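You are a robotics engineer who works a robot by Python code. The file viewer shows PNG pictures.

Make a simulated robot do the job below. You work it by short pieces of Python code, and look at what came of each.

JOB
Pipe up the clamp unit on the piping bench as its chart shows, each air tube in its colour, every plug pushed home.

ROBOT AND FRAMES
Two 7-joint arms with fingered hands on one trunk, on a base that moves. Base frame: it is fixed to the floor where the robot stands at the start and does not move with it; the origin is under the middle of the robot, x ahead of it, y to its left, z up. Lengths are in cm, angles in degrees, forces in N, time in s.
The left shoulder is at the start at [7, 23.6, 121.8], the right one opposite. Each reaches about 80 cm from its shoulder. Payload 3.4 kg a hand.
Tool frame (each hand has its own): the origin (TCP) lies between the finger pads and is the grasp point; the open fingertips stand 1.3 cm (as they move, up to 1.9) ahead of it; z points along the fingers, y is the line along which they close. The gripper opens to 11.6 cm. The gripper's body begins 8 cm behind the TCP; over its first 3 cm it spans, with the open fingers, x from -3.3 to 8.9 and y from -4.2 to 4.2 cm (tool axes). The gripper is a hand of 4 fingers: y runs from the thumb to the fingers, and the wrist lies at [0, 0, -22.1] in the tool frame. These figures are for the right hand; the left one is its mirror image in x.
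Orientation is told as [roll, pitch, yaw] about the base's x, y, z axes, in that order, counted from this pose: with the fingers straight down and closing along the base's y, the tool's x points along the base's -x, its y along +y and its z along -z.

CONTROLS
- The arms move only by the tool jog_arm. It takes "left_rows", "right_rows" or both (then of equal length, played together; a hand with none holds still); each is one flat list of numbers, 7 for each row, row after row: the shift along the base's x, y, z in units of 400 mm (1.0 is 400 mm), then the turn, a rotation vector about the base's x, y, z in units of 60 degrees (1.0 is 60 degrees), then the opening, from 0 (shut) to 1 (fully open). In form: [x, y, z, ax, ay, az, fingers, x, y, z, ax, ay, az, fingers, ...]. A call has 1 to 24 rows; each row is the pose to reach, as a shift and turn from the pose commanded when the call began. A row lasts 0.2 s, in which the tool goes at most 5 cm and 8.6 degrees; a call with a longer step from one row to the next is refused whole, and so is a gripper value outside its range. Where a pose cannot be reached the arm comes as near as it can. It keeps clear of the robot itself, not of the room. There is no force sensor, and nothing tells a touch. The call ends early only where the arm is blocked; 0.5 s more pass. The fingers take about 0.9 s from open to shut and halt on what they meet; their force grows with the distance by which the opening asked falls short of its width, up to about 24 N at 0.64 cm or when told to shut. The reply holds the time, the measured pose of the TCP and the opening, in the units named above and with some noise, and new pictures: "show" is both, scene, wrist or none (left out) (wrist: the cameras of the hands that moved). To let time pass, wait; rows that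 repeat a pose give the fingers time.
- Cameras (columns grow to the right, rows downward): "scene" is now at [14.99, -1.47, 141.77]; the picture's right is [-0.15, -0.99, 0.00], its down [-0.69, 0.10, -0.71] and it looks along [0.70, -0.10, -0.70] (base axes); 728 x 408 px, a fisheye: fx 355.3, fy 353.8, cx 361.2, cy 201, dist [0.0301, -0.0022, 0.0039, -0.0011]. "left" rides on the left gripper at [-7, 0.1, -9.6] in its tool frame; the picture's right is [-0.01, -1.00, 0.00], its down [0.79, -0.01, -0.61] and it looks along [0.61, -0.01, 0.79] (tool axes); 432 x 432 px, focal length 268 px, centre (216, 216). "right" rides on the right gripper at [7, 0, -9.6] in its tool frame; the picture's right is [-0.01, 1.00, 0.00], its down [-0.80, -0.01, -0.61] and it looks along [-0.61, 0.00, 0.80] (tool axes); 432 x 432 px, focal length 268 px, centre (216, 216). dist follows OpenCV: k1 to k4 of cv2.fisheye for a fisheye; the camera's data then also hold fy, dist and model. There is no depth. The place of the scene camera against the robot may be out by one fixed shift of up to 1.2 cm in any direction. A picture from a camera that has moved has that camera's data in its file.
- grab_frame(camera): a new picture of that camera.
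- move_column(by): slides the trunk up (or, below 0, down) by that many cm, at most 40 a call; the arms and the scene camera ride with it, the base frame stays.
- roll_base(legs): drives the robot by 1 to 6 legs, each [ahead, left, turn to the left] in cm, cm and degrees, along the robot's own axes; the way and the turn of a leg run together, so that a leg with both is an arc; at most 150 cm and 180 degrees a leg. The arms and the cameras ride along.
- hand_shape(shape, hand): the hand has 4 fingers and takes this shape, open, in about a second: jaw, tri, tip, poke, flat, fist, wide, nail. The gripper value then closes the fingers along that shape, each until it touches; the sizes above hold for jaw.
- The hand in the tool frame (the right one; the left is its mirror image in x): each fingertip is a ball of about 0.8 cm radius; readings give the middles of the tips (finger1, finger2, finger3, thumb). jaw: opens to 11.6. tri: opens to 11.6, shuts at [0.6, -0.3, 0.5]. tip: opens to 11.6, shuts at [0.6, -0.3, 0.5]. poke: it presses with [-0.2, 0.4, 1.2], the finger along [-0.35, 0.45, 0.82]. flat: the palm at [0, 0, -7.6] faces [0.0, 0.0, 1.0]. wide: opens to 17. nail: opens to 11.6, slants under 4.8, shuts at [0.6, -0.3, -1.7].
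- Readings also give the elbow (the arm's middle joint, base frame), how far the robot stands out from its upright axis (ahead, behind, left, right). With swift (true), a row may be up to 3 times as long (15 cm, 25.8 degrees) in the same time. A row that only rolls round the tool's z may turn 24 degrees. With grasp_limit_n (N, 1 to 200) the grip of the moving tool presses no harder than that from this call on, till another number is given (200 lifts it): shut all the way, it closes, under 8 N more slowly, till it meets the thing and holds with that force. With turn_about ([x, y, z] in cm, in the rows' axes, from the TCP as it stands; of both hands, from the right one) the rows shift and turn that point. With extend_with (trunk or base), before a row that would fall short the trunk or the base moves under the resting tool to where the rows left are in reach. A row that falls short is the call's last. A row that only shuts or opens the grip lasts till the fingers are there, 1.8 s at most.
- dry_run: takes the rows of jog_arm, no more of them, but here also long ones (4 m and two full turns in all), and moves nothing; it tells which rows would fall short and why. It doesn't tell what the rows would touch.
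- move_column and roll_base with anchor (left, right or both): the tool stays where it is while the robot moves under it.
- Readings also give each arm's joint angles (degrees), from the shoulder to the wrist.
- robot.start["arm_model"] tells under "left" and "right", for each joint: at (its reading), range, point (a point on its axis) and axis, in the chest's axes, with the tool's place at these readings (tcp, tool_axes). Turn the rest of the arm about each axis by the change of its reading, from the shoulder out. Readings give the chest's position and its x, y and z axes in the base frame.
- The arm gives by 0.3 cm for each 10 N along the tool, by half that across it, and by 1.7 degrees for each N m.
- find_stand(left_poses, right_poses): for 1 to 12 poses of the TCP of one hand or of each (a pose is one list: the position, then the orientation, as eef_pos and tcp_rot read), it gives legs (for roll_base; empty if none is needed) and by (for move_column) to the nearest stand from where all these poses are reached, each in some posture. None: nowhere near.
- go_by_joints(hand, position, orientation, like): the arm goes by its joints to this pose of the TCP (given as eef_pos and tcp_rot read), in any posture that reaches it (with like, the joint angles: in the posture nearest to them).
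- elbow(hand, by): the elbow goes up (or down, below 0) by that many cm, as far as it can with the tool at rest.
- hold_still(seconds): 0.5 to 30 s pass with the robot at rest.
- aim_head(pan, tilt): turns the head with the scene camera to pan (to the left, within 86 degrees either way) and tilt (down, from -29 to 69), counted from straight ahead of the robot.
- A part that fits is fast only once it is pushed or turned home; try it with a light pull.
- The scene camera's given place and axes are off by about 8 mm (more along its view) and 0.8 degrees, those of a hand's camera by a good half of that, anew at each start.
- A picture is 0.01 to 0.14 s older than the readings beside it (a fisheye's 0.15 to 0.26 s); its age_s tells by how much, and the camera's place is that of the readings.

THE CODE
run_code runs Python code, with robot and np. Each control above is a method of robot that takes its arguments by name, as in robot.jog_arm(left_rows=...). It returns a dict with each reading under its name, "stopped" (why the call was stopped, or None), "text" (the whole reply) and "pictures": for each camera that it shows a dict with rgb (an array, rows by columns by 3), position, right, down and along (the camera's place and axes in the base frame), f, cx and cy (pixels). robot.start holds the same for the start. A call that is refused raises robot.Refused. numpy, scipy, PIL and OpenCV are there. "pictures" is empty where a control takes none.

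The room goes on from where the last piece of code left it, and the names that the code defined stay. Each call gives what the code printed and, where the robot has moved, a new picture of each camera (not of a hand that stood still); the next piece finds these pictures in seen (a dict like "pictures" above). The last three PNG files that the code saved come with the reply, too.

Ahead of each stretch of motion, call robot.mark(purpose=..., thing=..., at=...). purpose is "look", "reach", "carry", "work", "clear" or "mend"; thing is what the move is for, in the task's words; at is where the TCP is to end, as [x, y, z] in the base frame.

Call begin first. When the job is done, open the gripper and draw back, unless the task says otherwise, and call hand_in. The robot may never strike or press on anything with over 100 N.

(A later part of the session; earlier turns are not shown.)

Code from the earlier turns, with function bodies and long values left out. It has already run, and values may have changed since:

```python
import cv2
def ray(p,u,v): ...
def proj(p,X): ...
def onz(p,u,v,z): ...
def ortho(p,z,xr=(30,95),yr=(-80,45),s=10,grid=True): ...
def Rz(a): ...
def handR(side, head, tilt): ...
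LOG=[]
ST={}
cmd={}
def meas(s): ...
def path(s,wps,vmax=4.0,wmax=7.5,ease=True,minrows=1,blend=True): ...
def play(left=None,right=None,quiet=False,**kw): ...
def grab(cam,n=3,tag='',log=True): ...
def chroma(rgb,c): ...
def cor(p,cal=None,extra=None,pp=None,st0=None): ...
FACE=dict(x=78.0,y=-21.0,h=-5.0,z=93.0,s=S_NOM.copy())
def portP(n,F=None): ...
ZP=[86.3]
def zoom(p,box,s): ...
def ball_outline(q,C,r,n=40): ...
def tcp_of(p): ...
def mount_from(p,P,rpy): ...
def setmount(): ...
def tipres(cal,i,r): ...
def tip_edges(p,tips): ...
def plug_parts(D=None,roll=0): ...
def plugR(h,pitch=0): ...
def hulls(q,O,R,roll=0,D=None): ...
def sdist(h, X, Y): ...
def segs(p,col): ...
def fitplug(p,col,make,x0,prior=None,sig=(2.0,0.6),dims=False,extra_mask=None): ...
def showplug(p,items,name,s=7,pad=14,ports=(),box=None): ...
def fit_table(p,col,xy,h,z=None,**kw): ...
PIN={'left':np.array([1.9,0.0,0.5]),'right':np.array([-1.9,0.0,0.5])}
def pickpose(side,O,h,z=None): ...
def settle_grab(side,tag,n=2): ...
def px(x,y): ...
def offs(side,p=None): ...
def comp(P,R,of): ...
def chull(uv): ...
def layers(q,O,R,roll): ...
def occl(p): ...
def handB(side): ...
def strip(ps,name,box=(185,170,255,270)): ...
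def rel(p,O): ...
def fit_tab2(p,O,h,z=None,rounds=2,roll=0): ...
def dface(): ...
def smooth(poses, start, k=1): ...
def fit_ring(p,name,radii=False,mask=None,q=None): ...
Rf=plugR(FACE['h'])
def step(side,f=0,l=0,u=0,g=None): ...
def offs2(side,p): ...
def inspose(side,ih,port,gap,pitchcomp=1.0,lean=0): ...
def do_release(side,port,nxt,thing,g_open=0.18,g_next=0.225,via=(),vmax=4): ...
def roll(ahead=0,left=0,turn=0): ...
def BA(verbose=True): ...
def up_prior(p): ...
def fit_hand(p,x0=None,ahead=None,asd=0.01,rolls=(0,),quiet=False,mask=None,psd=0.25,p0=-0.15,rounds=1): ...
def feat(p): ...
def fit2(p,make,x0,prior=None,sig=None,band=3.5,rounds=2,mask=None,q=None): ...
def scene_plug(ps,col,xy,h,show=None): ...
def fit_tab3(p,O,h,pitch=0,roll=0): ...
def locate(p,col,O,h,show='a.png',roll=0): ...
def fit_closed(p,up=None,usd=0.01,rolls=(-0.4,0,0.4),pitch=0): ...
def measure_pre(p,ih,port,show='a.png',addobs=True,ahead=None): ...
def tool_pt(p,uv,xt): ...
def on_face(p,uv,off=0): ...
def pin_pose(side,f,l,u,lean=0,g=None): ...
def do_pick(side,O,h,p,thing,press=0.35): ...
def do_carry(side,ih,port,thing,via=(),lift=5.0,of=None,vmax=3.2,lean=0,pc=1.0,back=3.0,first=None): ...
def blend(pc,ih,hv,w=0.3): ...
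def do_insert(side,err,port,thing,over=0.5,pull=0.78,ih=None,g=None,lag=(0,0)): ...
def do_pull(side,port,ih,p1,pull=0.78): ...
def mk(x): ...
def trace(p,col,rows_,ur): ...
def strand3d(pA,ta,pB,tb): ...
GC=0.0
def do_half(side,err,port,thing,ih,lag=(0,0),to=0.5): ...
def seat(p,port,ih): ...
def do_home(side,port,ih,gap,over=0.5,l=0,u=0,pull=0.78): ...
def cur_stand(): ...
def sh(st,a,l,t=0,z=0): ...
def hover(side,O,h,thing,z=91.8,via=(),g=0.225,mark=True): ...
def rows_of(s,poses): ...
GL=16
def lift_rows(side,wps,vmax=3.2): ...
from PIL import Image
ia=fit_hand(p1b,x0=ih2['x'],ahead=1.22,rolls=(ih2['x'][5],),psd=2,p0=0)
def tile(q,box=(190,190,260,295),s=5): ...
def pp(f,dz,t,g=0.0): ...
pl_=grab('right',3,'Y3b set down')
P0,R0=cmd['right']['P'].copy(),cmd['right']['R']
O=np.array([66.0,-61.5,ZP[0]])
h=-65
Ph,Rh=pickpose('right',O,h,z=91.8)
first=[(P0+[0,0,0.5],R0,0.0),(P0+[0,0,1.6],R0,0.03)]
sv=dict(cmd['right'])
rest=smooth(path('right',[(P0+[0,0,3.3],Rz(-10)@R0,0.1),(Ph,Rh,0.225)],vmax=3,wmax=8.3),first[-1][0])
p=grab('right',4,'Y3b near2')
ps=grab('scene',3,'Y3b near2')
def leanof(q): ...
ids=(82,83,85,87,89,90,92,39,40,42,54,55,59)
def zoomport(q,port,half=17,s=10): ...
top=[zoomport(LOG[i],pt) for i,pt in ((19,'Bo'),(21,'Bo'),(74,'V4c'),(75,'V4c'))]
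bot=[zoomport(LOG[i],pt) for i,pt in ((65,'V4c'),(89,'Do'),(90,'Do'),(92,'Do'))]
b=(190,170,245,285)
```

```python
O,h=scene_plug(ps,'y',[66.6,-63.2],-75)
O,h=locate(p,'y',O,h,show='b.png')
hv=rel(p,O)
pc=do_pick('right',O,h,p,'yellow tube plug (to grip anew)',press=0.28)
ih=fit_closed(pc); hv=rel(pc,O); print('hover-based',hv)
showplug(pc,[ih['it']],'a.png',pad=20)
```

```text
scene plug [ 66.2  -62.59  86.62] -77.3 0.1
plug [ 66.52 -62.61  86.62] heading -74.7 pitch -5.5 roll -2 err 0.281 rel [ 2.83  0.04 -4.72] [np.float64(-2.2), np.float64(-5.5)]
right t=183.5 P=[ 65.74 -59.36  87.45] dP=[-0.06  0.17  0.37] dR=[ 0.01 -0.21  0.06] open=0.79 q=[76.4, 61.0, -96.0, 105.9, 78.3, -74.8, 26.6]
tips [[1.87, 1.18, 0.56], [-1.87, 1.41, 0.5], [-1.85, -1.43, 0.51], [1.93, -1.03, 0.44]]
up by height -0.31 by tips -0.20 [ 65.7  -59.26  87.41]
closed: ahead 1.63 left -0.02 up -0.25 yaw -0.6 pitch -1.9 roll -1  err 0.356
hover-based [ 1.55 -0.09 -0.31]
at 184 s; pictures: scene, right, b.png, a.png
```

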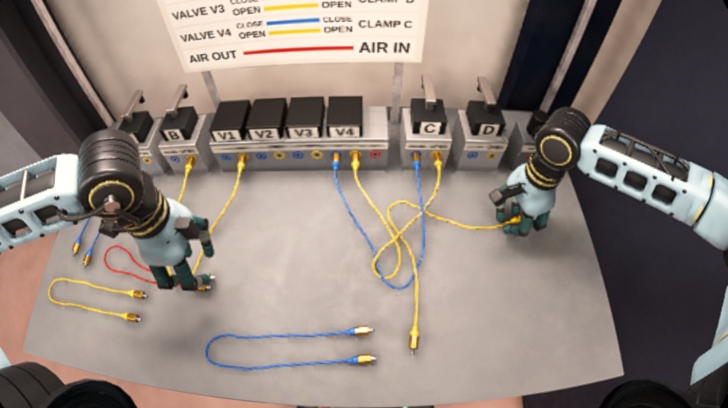

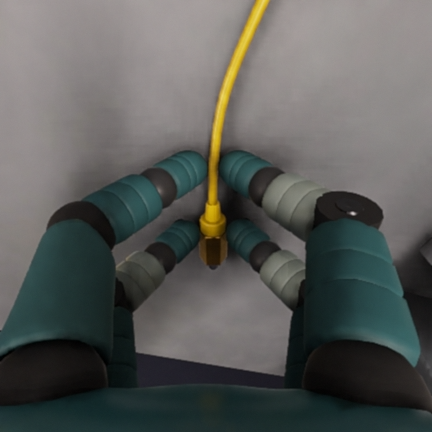

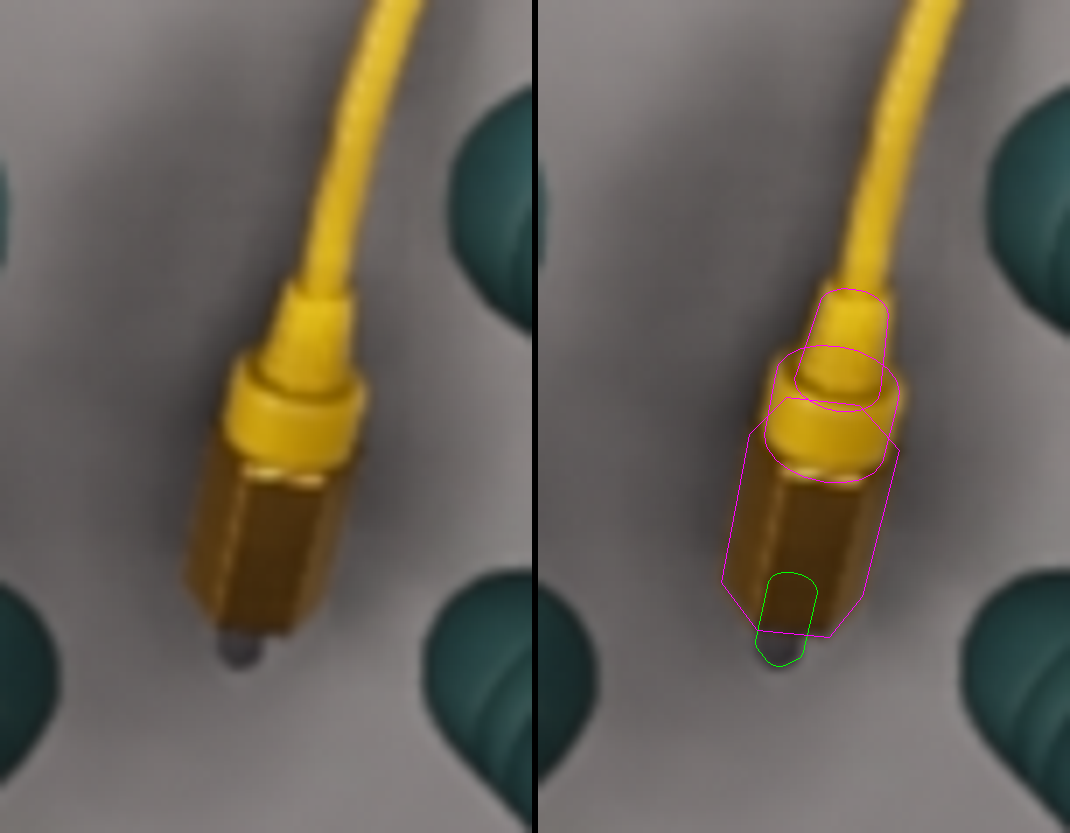

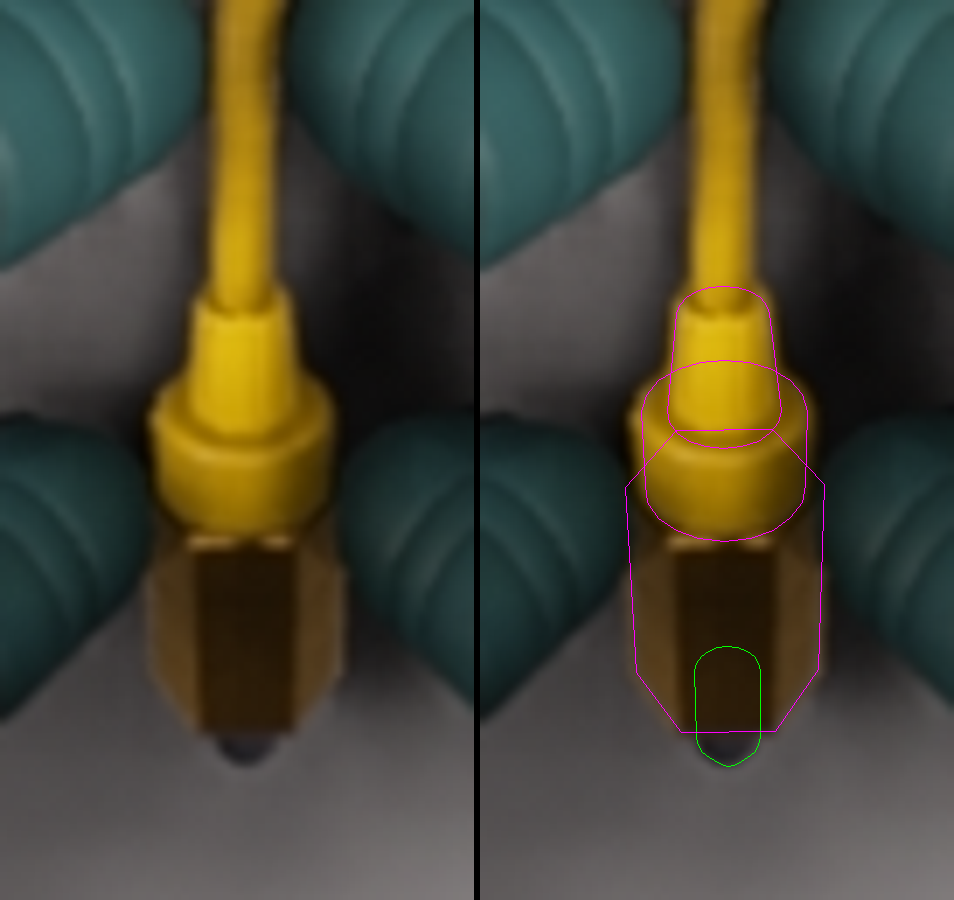

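```python
ih=blend(pc,ih,hv)
P0=cmd['right']['P'].copy()
p=do_carry('right',ih,'Do','yellow tube plug to clamp D OPEN',via=[(np.array([66.3,-58.5,92.0]),handR('right',-45,0),0.0)],lift=0,lean=1.0,pc=0,back=2.5)
if p is not None:
    ih2,err=measure_pre(p,ih,'Do')
    b=(190,175,246,300); Image.fromarray(np.hstack([tile(q,b,6) for q in (pc,p)])).save('b.png')
```

```text
in hand: ahead 1.60 left -0.02 up -0.20 yaw -0.6 pitch -2.3 roll -1  err 0.352 nose [ 2.59 -0.04 -0.31]
right t=187.9 P=[ 72.38 -56.99  91.82] dP=[0.11 0.28 0.21] dR=[0.13 0.19 0.03] open=0.0 q=[83.0, 49.9, -94.7, 92.9, 84.4, -79.4, -47.0]
tips [[1.9, 0.8, 0.66], [-1.89, 0.51, 0.24], [-1.87, -0.55, 0.22], [1.87, -0.49, 0.64]]
    [ 1.6   0.19 -0.09  0.59  0.54 -1.  ] 0.401
    [ 1.6   0.26 -0.02  0.85  0.9   1.2 ] 0.417
in hand: ahead 1.60 left 0.19 up -0.09 yaw 5.9 pitch 5.4 roll -30  err 0.401 nose [2.57 0.46 0.15]
ring off [ 0.03 -0.11] fit 0.24 nose rel port (fwd,left,up) [-1.25  0.67  0.57] plug yaw/pitch vs face [6.45 6.2 ]
at 188 s; pictures: scene, right, a.png, b.png
```

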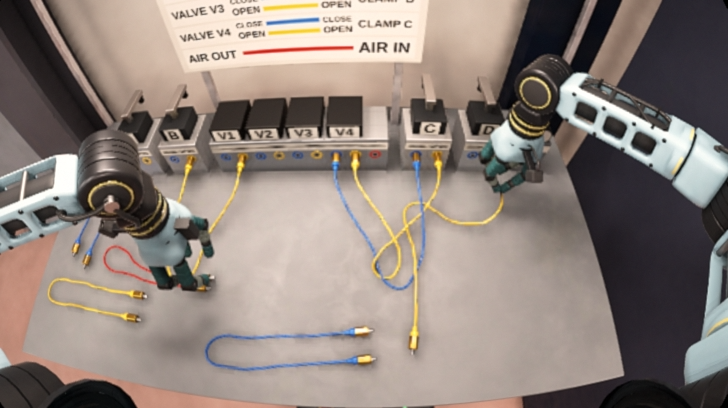

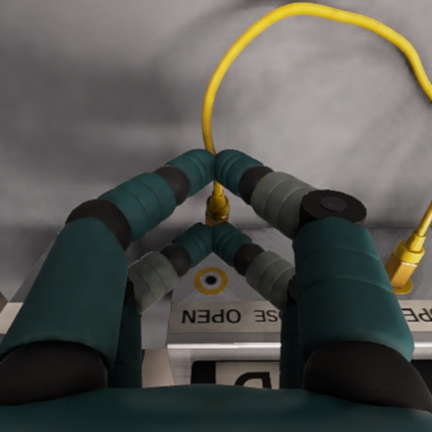

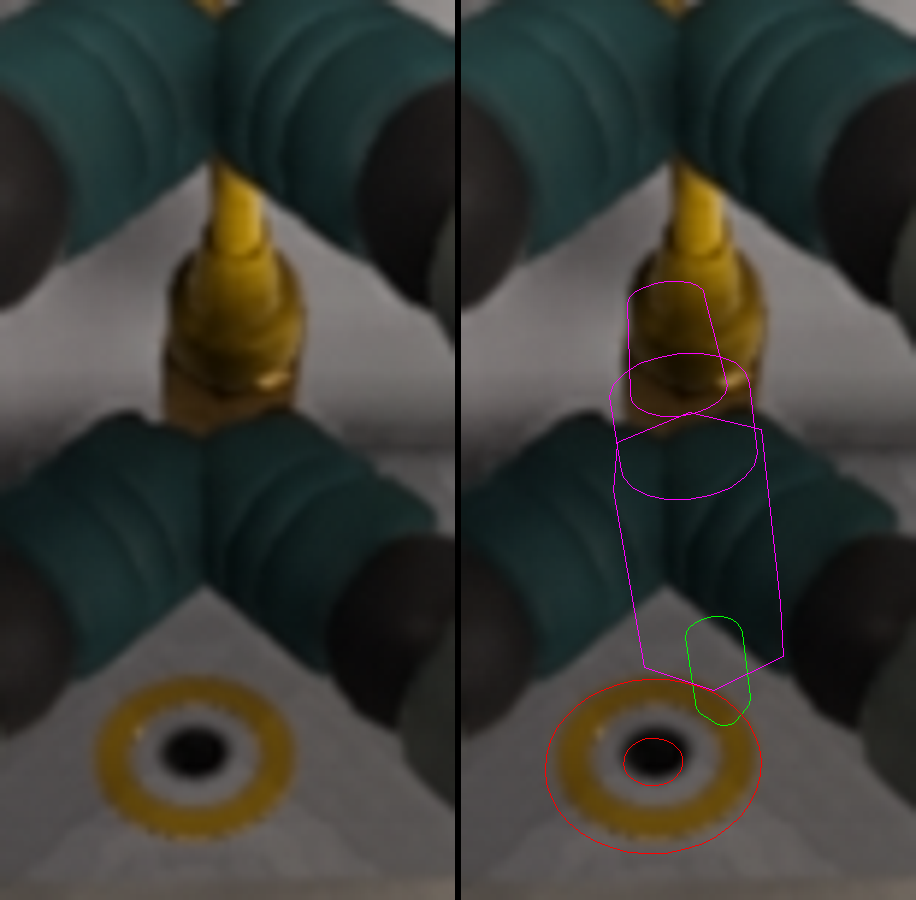

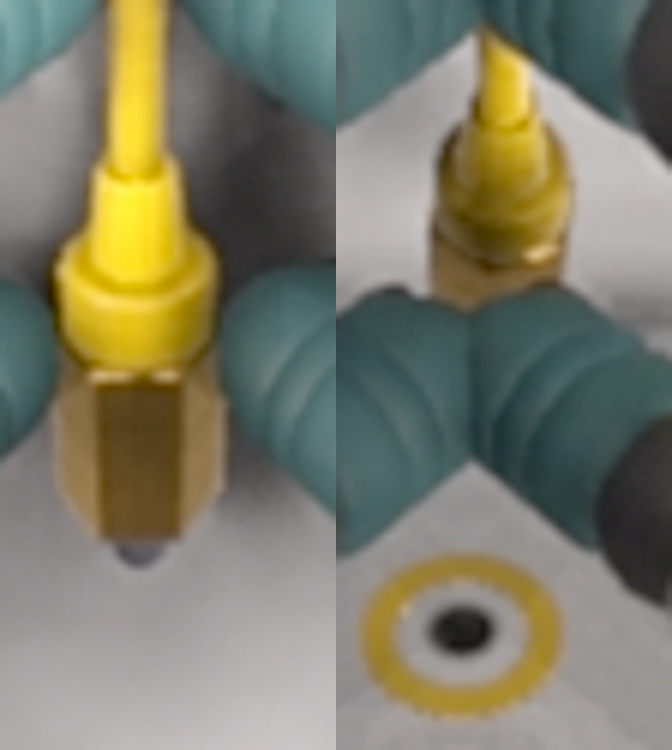

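```python
for q in LOG:
    if q['cam']!='scene' and 'tips' in q and ('closed' in q['tag'] or q['id']<19):
        P,R=tcp_of(q); t=q['tips']; W=P+t@R.T
        print(q['id'],q['cam'][0],q['tag'][-22:].ljust(22),'tcp z %.2f'%P[2],'tip z',W[:,2].round(2),'gaps %.2f %.2f'%(t[1,1]-t[2,1],t[0,1]-t[3,1]),np.round(leanof(q),1))
b=(180,140,255,290)
ids=[q['id'] for q in LOG if q['cam']=='left' and 9<=q['id']<=17]
print(ids); Image.fromarray(np.hstack([tile(LOG[i],b,4) for i in ids[-6:]])).save('a.png')
```

```text
7 l hoverY1                tcp z 103.01 tip z [102.46 102.61 102.53 102.55] gaps 4.68 4.70 [  0.1 -86.8  -0. ]
9 l Y1a near               tcp z 90.85 tip z [90.32 90.38 90.47 90.51] gaps 4.11 4.13 [ -0.1 -86.    0.1]
10 l Y1a down               tcp z 87.45 tip z [86.94 86.99 87.06 86.94] gaps 4.11 4.15 [ -0.1 -86.5  -0.2]
11 l Y1a gripped            tcp z 87.15 tip z [87.28 86.81 86.93 87.  ] gaps 2.45 1.11 [  0.5 -86.4   0.2]
12 l Y1a lifted             tcp z 92.79 tip z [92.76 92.43 92.51 92.65] gaps 2.23 1.14 [  0.2 -86.4   0.2]
14 l Y1a lifted later       tcp z 92.79 tip z [92.76 92.43 92.51 92.65] gaps 2.23 1.14 [  0.2 -86.4   0.2]
15 l Y1a regrip open        tcp z 87.40 tip z [86.85 86.84 86.87 86.91] gaps 3.77 3.81 [  0.3 -86.5   0.3]
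16 l Y1a regrip closed      tcp z 87.30 tip z [87.09 86.95 86.89 87.11] gaps 2.49 1.53 [  0.4 -86.4   0.3]
17 l Y1a regrip lifted      tcp z 92.15 tip z [91.94 91.79 91.72 91.9 ] gaps 2.49 1.44 [  0.4 -86.5   0.2]
18 l later                  tcp z 92.15 tip z [91.94 91.79 91.72 91.9 ] gaps 2.49 1.44 [  0.4 -86.5   0.2]
28 l yellow air tube closed tcp z 87.42 tip z [87.   86.92 86.97 87.05] gaps 2.80 2.17 [  0.  -87.2   0.2]
39 r ug (right pile) closed tcp z 87.17 tip z [87.13 86.88 86.9  86.96] gaps 2.56 1.38 [ 0.3  9.1 -0.4]
46 r ug (right pile) closed tcp z 87.28 tip z [87.09 86.86 86.95 86.95] gaps 2.67 1.54 [ 0.4 91.9 -0.4]
54 r yellow air tube closed tcp z 87.43 tip z [86.98 86.9  86.98 87.03] gaps 2.86 2.45 [ 0.6 18.7 -0.5]
63 r e blue air tube closed tcp z 87.43 tip z [87.06 86.9  87.   86.92] gaps 2.99 2.42 [ 0.2 79.5 -0.2]
73 r B4b closed2            tcp z 87.32 tip z [86.7  86.84 86.86 86.81] gaps 2.71 2.25 [ 0.2 50.4 -0.1]
81 r g (front right) closed tcp z 87.35 tip z [86.95 86.95 86.9  86.99] gaps 3.18 2.30 [ -0.  162.7   0.1]
82 r Y3b closed2            tcp z 87.32 tip z [86.78 86.91 86.9  86.85] gaps 2.56 1.38 [ -0.3 162.6  -0.3]
100 r  (to grip anew) closed tcp z 87.41 tip z [86.84 86.92 86.91 86.96] gaps 2.84 2.21 [  0.2 -69.9  -0.1]
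[9, 10, 11, 12, 14, 15, 16, 17]
at 188 s; pictures: a.png
```

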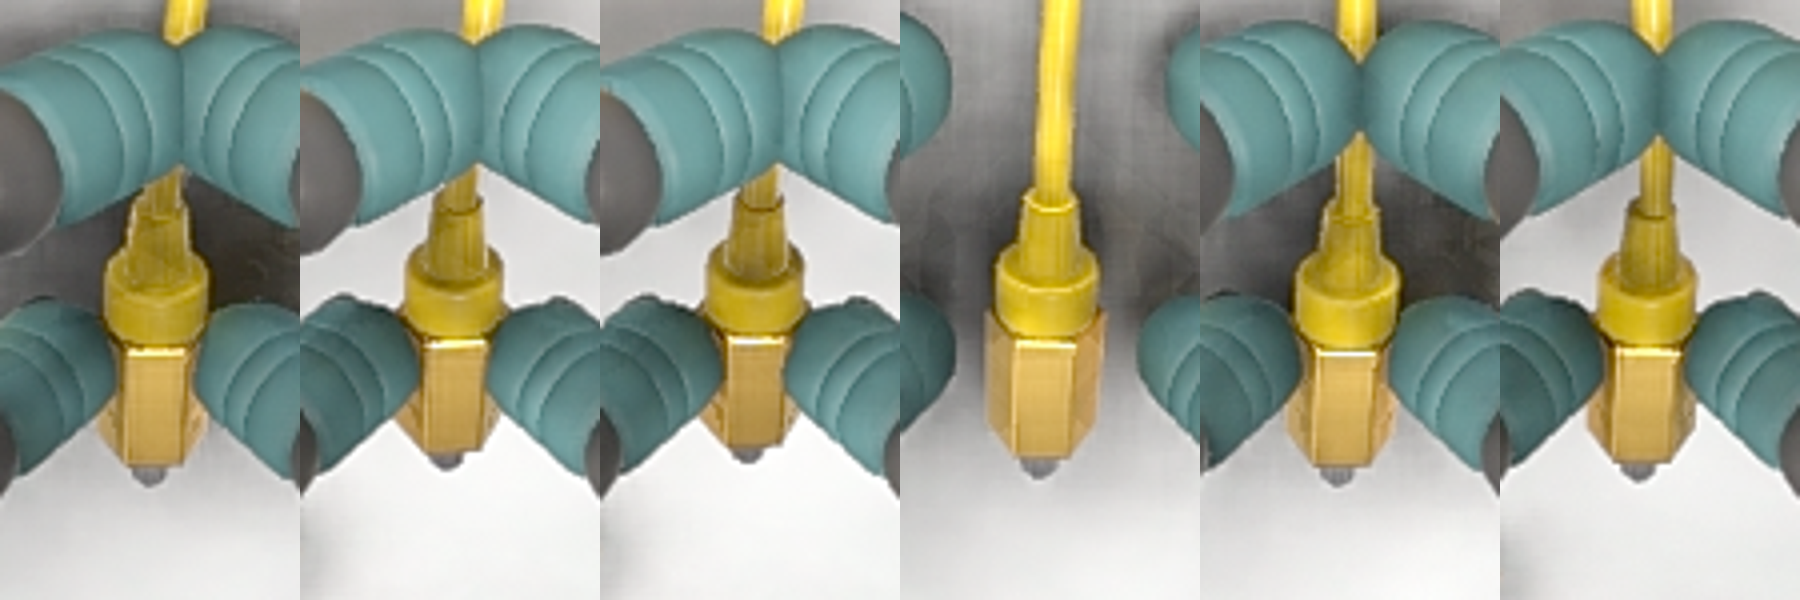

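```python
Pe=np.array([66.8,-57.8,88.9]); Re=handR('right',-52,0)
robot.mark(purpose="mend", thing="yellow tube plug hanging by its tube: lay it down to grip anew", at=[float(x) for x in Pe])
rows=smooth(path('right',[(np.array([69.3,-57.3,91.6]),handR('right',-22,0),0.0),(np.array([67,-57.7,90.2]),handR('right',-48,0),0.0),(Pe,Re,0.0)],vmax=2.0,wmax=7.5),cmd['right']['P'])
rows+=[(Pe,Re,0.225)]
play(right=rows)
p=grab('right',4,'Y3b laid')
Image.fromarray(tile(p,(150,130,290,300),5)).save('a.png')
```

```text
right t=190.4 P=[ 66.7  -57.5   88.88] dP=[-0.1   0.3  -0.02] dR=[0.08 0.06 0.2 ] open=2.74 q=[80.7, 58.3, -97.5, 105.7, 80.9, -76.4, 5.7]
at 191 s; pictures: scene, right, a.png
```

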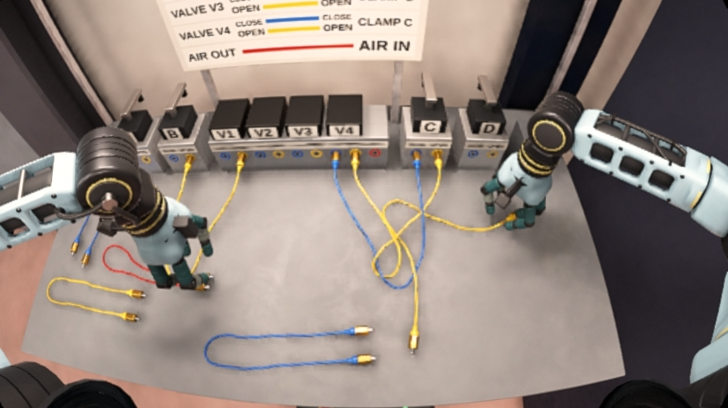

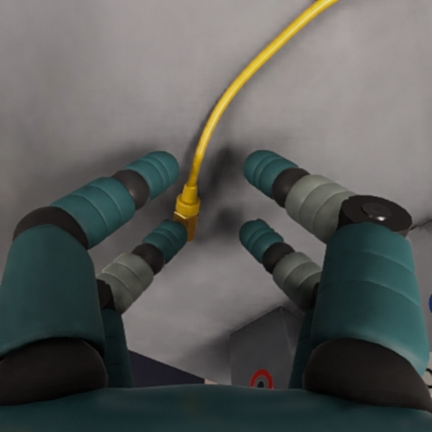

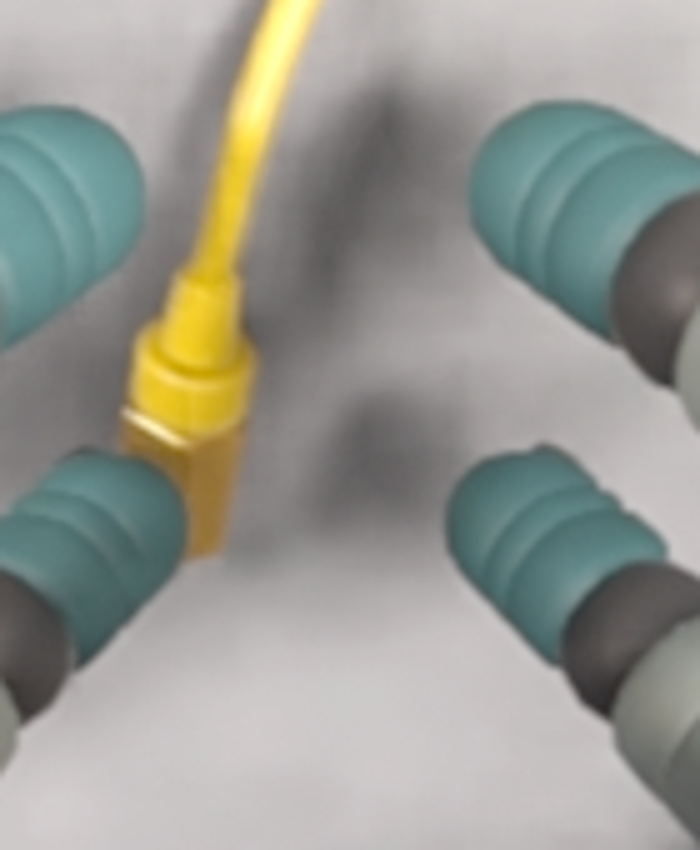

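```python
q=cor(p); a=onz(q,184,238,ZP[0]); b_=onz(q,192,186,ZP[0]); h0=np.degrees(np.arctan2(*(a-b_)[1::-1])); print(a,b_,h0)
u=plugR(h0)[:,0]; O0=b_+u*3.55
res=[]
for ro in (-0.8,0.8):
    for pt in (0,-6):
        it,h_,pt_,e=fit_tab3(p,O0,h0,pt,ro); res.append((e,it,h_,pt_)); print(it[0],h_,pt_,it[2],e)
e,it,h,pt=min(res,key=lambda r:r[0]); O=it[0]; print(rel(p,O))
showplug(p,[it],'a.png',pad=25)
```

```text
[ 67.42 -61.58  86.62] [ 65.77 -58.3   86.62] -63.25813463047232
[ 67.3  -61.48  86.69] -63.854817549536165 2.1432208884151196 -24.035315093655928 0.29323376205424995
[ 67.21 -61.3   86.62] -63.79163874943071 -7.472518304942285 -23.091736423592263 0.30087298489173714
[ 67.3  -61.48  86.68] -63.84861907586889 1.9891648618165105 -24.00508731375287 0.29397787183428276
[ 67.21 -61.3   86.62] -63.73631671118294 -7.6453307237663815 -23.1045850979277 0.3011729547377308
[ 1.55 -1.83 -1.8 ]
at 191 s; pictures: a.png
```

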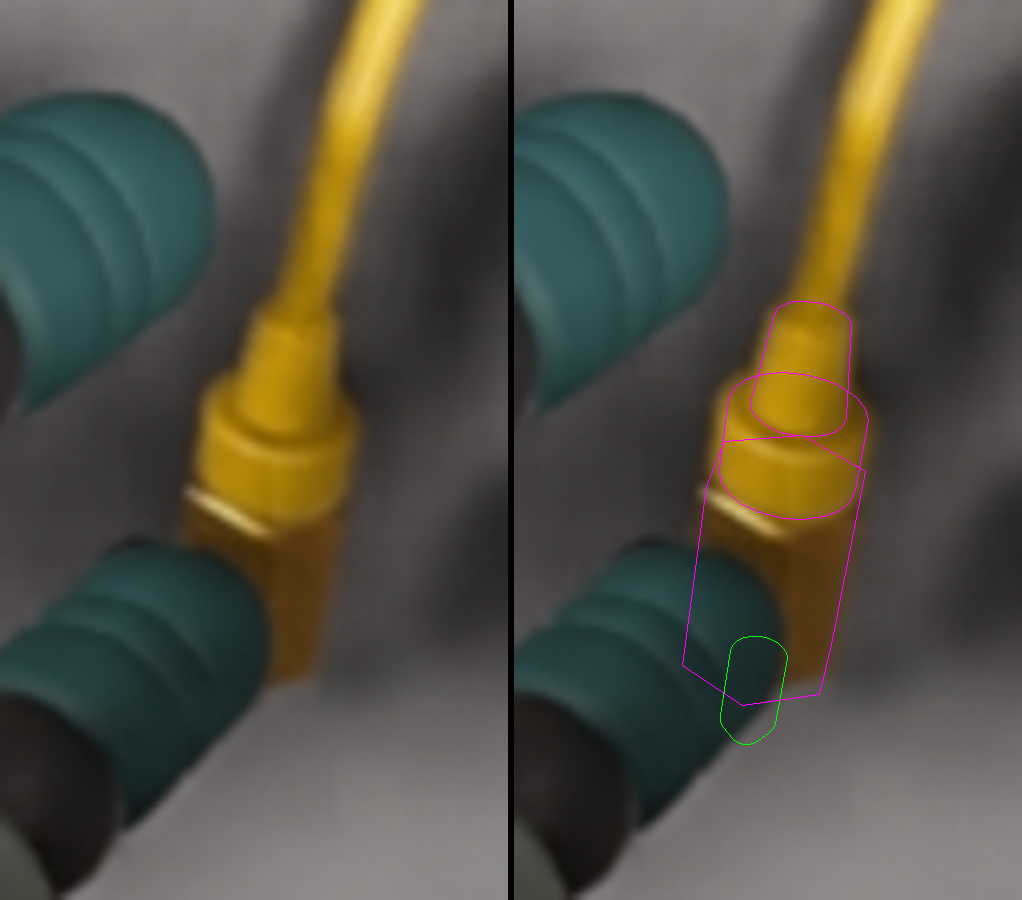

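```python
def gaps(side):
    t=np.array(ST[side+'_fingertips']); return t[1,1]-t[2,1],t[0,1]-t[3,1],0.5*(t[1,1]+t[2,1])
def do_pick2(side,O,h,p,thing,press=0.3,top=2.2,ease=0.17,dwell=3):
    of=offs2(side,p); of=(np.array([of[0][0],of[0][1],0.5*of[0][2]]),of[1]); P,R=comp(*pickpose(side,O,h,z=87.38-press),of)
    robot.mark(purpose="reach", thing=thing, at=[float(x) for x in pickpose(side,O,h,z=87.4)[0]])
    g=cmd[side]['g']
    rows=path(side,[(P+[0,0,top],R,g)],vmax=2.0,ease=False)+[(P+[0,0,1.0],R,g),(P+[0,0,0.3],R,g),(P,R,g),(P,R,GC)]
    play(**{side:rows},grasp_limit_n=GL); print('tips',ST[side+'_fingertips'],np.round(gaps(side),2))
    if gaps(side)[0]>2.62 or gaps(side)[1]>1.9:
        pr=meas(side)[0][2]-P[2]; e=float(np.clip(pr-0.12,0.1,0.4))
        play(**{side:[(P+[0,0,e*0.7],R,GC)]+[(P+[0,0,e],R,GC)]*(dwell-1)}); print('tips',ST[side+'_fingertips'],np.round(gaps(side),2))
    return grab(side,4,thing+' closed')
O=np.array([67.24,-61.37,ZP[0]]); h=-63.8
pc=do_pick2('right',O,h,p,'yellow tube plug (to grip anew)',top=1.75)
ih=fit_closed(pc,rolls=(-0.8,-0.4,0.4,0.8)); hv=rel(pc,O); print('hover-based',hv)
showplug(pc,[ih['it']],'a.png',pad=20)
```

```text
right t=193.2 P=[ 65.84 -58.38  87.45] dP=[-0.13  0.18  0.42] dR=[-0.01 -0.27  0.29] open=0.87 q=[78.2, 59.7, -97.4, 106.1, 79.0, -74.8, 16.8]
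tips [[1.9, 1.3, 0.47], [-1.86, 1.36, 0.48], [-1.89, -1.44, 0.52], [1.85, -1.13, 0.52]] [ 2.8   2.43 -0.04]
right t=194.4 P=[ 65.89 -58.34  87.48] dP=[-0.08  0.22  0.15] dR=[ 0.13 -0.1   0.29] open=0.09 q=[78.2, 59.8, -97.3, 106.1, 79.2, -74.8, 16.7]
tips [[1.92, 0.87, 0.49], [-1.92, 1.1, 0.43], [-1.89, -1.24, 0.4], [1.89, -0.63, 0.55]] [ 2.34  1.5  -0.07]
up by height -0.33 by tips -0.11 [ 65.8  -58.36  87.41]
closed: ahead 1.20 left -0.10 up -0.21 yaw -3.2 pitch -3.7 roll -21  err 0.373
hover-based [ 1.44 -0.05 -0.29]
at 195 s; pictures: scene, right, a.png
```

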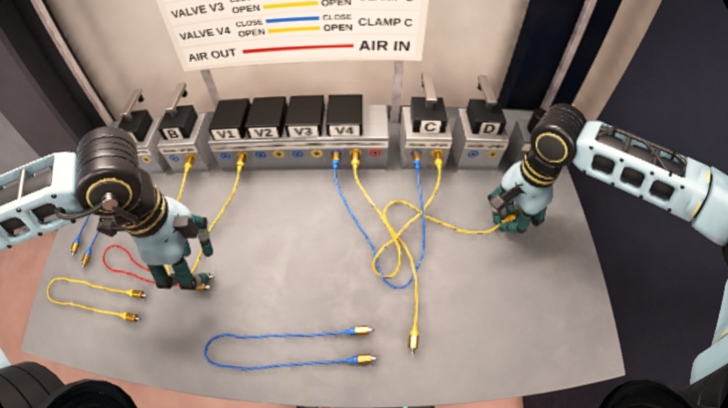

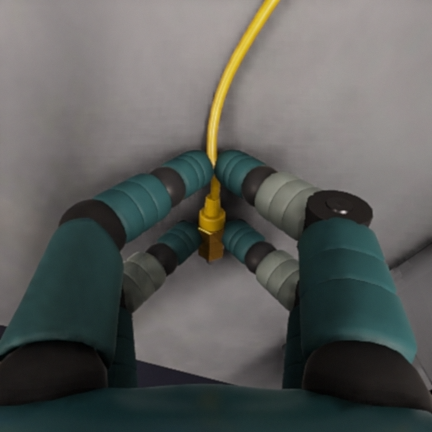

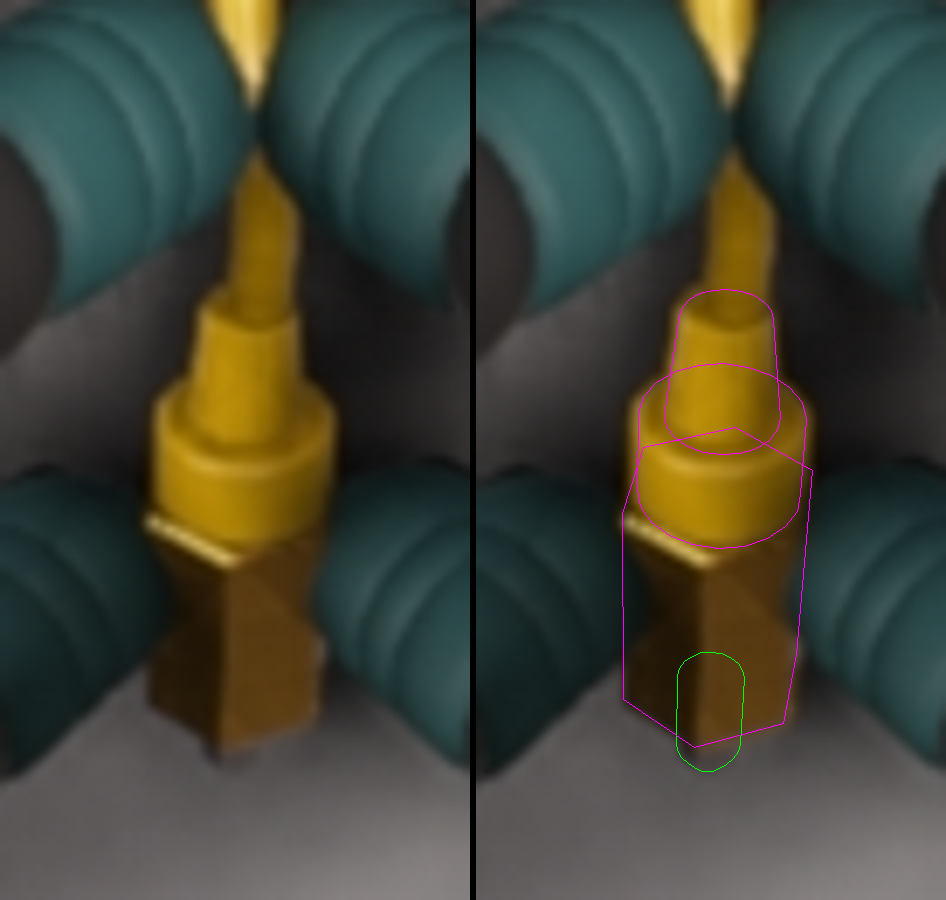

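```python
ih=blend(pc,ih,hv)
P0,R0=cmd['right']['P'].copy(),cmd['right']['R']
first=[(P0+[0,0,z],R0,0.0) for z in (0.45,1.2,2.3)]
p=do_carry('right',ih,'Do','yellow tube plug to clamp D OPEN',via=[(np.array([66.8,-58.0,91.7]),handR('right',-42,0),0.0)],lift=0,lean=1.0,pc=0,back=2.5,first=first)
if p is not None:
    ih2,err=measure_pre(p,ih,'Do')
    b=(190,175,246,300); Image.fromarray(np.hstack([tile(q,b,6) for q in (pc,p)])).save('b.png')
```

```text
in hand: ahead 1.26 left -0.09 up -0.27 yaw -3.3 pitch -2.6 roll -21  err 0.372 nose [ 2.26 -0.22 -0.37]
right t=199.2 P=[ 72.6  -57.23  91.79] dP=[0.   0.08 0.11] dR=[0.06 0.1  0.13] open=0.09 q=[83.3, 49.5, -94.8, 92.2, 84.6, -79.5, -50.2]
tips [[1.92, 0.87, 0.49], [-1.87, 1.11, 0.38], [-1.89, -1.24, 0.4], [1.89, -0.63, 0.55]]
    [ 1.27 -0.09 -0.25 -0.27 -0.71 -0.64] 0.358
    [ 1.27 -0.1  -0.25 -0.28 -0.71 -0.64] 0.354
in hand: ahead 1.27 left -0.10 up -0.25 yaw -2.8 pitch -7.1 roll -19  err 0.354 nose [ 2.25 -0.2  -0.53]
ring off [0.01 0.02] fit 0.26 nose rel port (fwd,left,up) [-1.44  0.18  0.01] plug yaw/pitch vs face [ 0.75 -6.28]
at 199 s; pictures: scene, right, a.png, b.png
```

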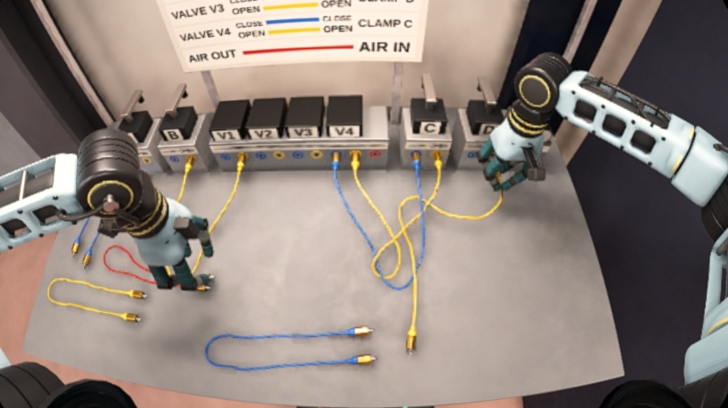

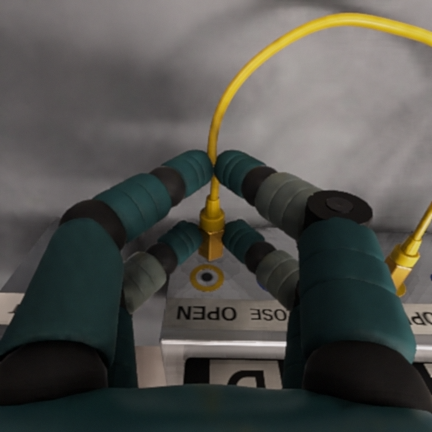

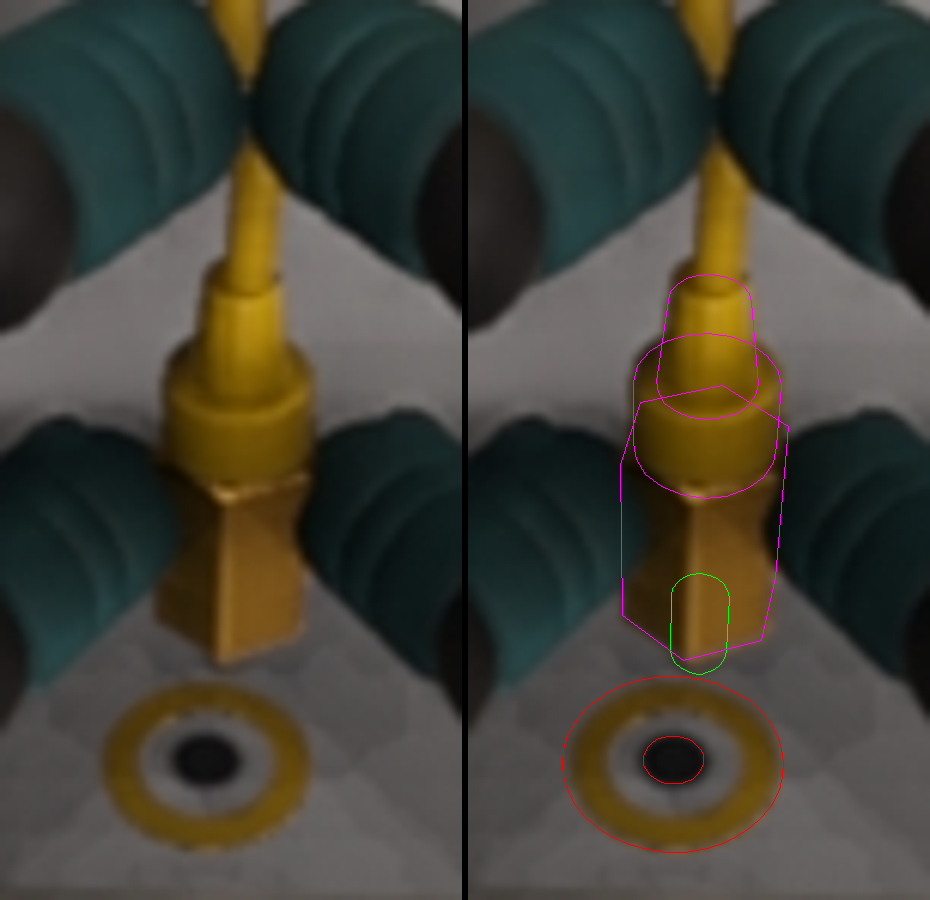

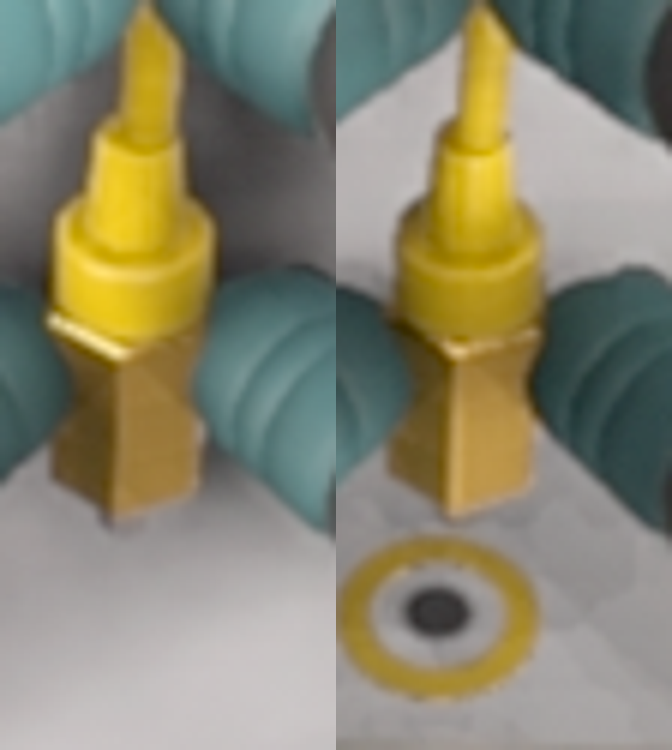

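```python
def measure2(p,ih,port,pitch,show='a.png',ahead=None):
    ah=ih['x'][0] if ahead is None else ahead
    x0=ih['x'].copy(); x0[4]=pitch/10
    ih2=fit_hand(p,x0=x0,ahead=ah,rolls=(x0[5],),psd=0.003,p0=pitch/10,rounds=1)
    q=cor(p); H=hulls(q,*ih2['it']); m=np.zeros((432,432),np.uint8)
    for h_ in H.values(): cv2.fillConvexPoly(m,np.round(h_).astype(np.int32),1)
    m=cv2.dilate(m,np.ones((3,3),np.uint8))>0
    uv,x,e=fit_ring(p,port,mask=m)
    o,dv=ray(q,*uv); C=portP(port); Q=o+dv*((C-o)@dv)
    err=(ih2['O']+ih2['R'][:,0]-Q)@Rf
    print('ring off',x[:2],'fit',round(e,2),'nose rel port (fwd,left,up)',err,'plug yaw/pitch vs face',np.degrees((Rf.T@ih2['R'][:,0])[1:]))
    if show: showplug(p,[ih2['it']],show,ports=[port],pad=24)
    return ih2,err
ih2,err=measure2(p,ih,'Do',-1.5,show='b.png')
f=-err[0]-0.2
robot.mark(purpose="work", thing='yellow tube plug into clamp D OPEN', at=[float(x) for x in step('right',-err[0]+1.0,-err[1],-err[2])[0]])
play(right=[step('right',f*k,-err[1]-0.02,-err[2]-0.03) for k in (0.45,0.8,1.0)])
pm=grab('right',4,'Do mouth')
ih3,err3=measure2(pm,ih2,'Do',-1.5)
```

```text
in hand: ahead 1.27 left -0.09 up -0.27 yaw -2.7 pitch -1.5 roll -18  err 0.378 nose [ 2.27 -0.19 -0.33]
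ring off [0.01 0.02] fit 0.26 nose rel port (fwd,left,up) [-1.43  0.19  0.21] plug yaw/pitch vs face [ 0.76 -0.66]
right t=200.3 P=[ 73.88 -57.57  91.47] dP=[0.08 0.06 0.03] dR=[0.16 0.09 0.13] open=0.09 q=[82.9, 47.6, -94.5, 88.2, 84.9, -79.3, -52.4]
in hand: ahead 1.28 left -0.06 up -0.10 yaw -2.2 pitch -1.5 roll -17  err 0.405 nose [ 2.27 -0.15 -0.16]
ring off [-0.02  0.05] fit 0.39 nose rel port (fwd,left,up) [-0.01  0.    0.  ] plug yaw/pitch vs face [ 1.38 -0.6 ]
at 200 s; pictures: scene, right, b.png, a.png
```

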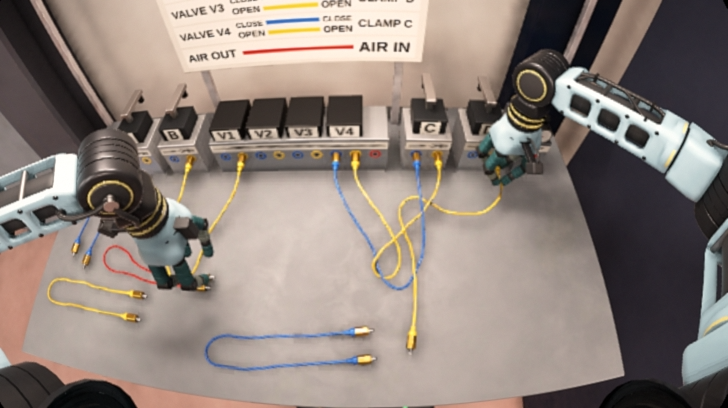

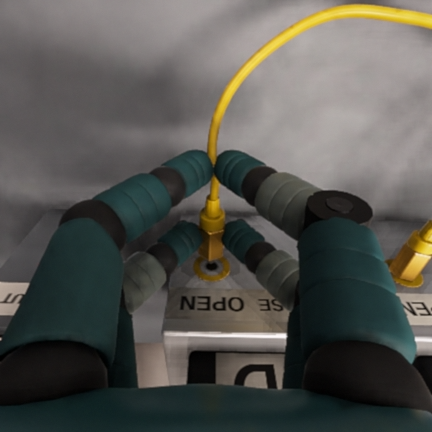

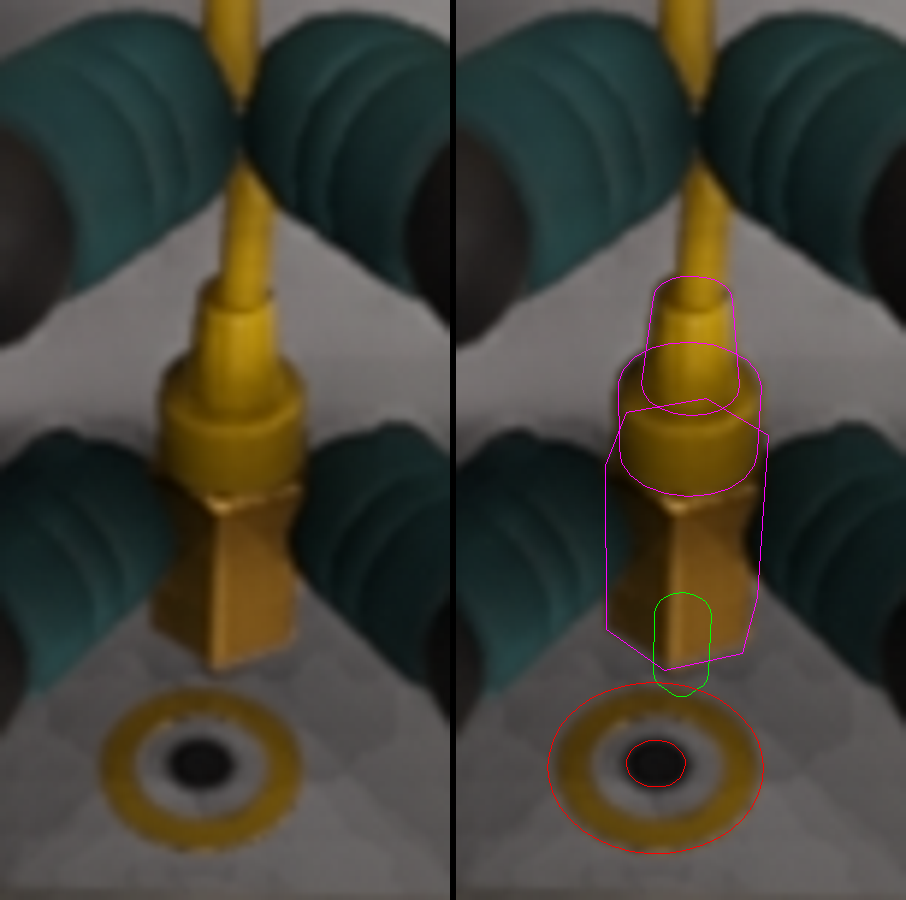

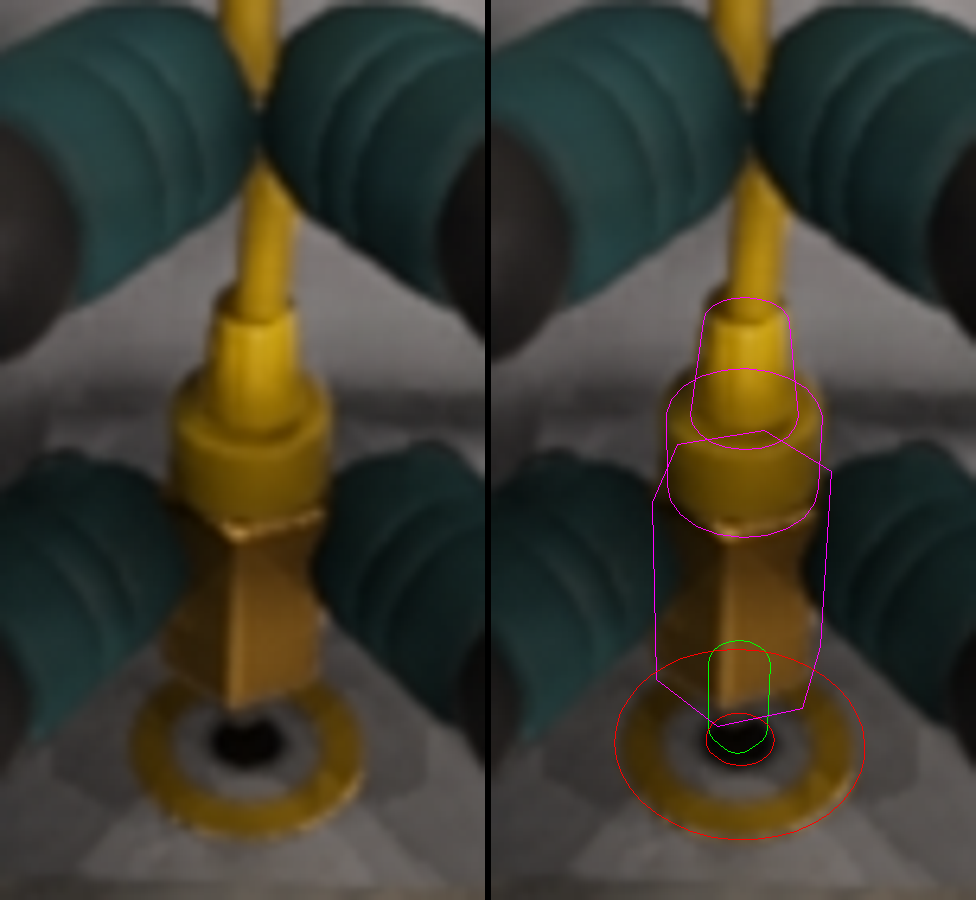

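```python
def nose_err(p,ih,port,addmask=True):
    P,R=tcp_of(p); O=P+R@ih['Ot']; Rp=R@ih['Rt']; q=cor(p); m=np.zeros((432,432),np.uint8)
    for h_ in hulls(q,O,Rp,ih['roll']).values(): cv2.fillConvexPoly(m,np.round(h_).astype(np.int32),1)
    m=cv2.dilate(m,np.ones((3,3),np.uint8))>0
    uv,x,e=fit_ring(p,port,mask=m); o,dv=ray(q,*uv); C=portP(port); Q=o+dv*((C-o)@dv)
    return (O+Rp[:,0]-Q)@Rf
def shift_in_hand(pa,pb,ih):
    """pixel shift of the collar/boot between two pictures of the same grip"""
    P,R=tcp_of(pa); O=P+R@ih['Ot']; Rp=R@ih['Rt']; u,v=proj(cor(pa),O-Rp[:,0]*2.7); u=int(round(u)); v=int(round(v))
    def F(p_): 
        f=p_['rgb'].astype(np.float32); c=f/(f.sum(-1,keepdims=True)+20); return cv2.resize(c[v-30:v+30,u-20:u+20],None,fx=4,fy=4,interpolation=cv2.INTER_CUBIC)
    A,B=F(pa),F(pb); T=A[4*14:4*37,4*7:4*33]; r=cv2.matchTemplate(B,T,cv2.TM_CCOEFF_NORMED); _,mx,_,loc=cv2.minMaxLoc(r)
    return np.array([loc[0]/4-7,loc[1]/4-14]),round(mx,2)
e=nose_err(pm,ih2,'Do'); print(e, shift_in_hand(p,pm,ih2), shift_in_hand(pc,pm,ih2), shift_in_hand(LOG[87],LOG[89],ia))
play(right=[step('right',f,-e[1]*0.7,np.clip(-e[2],-0.06,0.06)) for f in (0.25,0.5,0.68)])
p1=grab('right',4,'Do half'); print('nose',nose_err(p1,ih2,'Do'),'slip px',shift_in_hand(pm,p1,ih2),'gap',seat(p1,'Do',ih2)[0])
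b=(185,185,245,295); Image.fromarray(np.hstack([tile(q,b,7) for q in (pm,p1)])).save('a.png')
```

```text
[-0.01 -0.04 -0.17] (array([ 0.  , -0.25]), 1.0) (array([0. , 1.5]), 0.91) (array([-0.25, -3.75]), 0.99)
right t=201.2 P=[ 74.32 -57.52  91.75] dP=[-0.16  0.14  0.25] dR=[0.16 0.09 0.13] open=0.09 q=[82.9, 46.5, -94.2, 86.2, 85.2, -79.6, -53.3]
nose [0.46 0.01 0.01] slip px (array([ 0.25, -1.  ]), 0.99) gap 0.5300000000000007
at 201 s; pictures: scene, right, a.png
```

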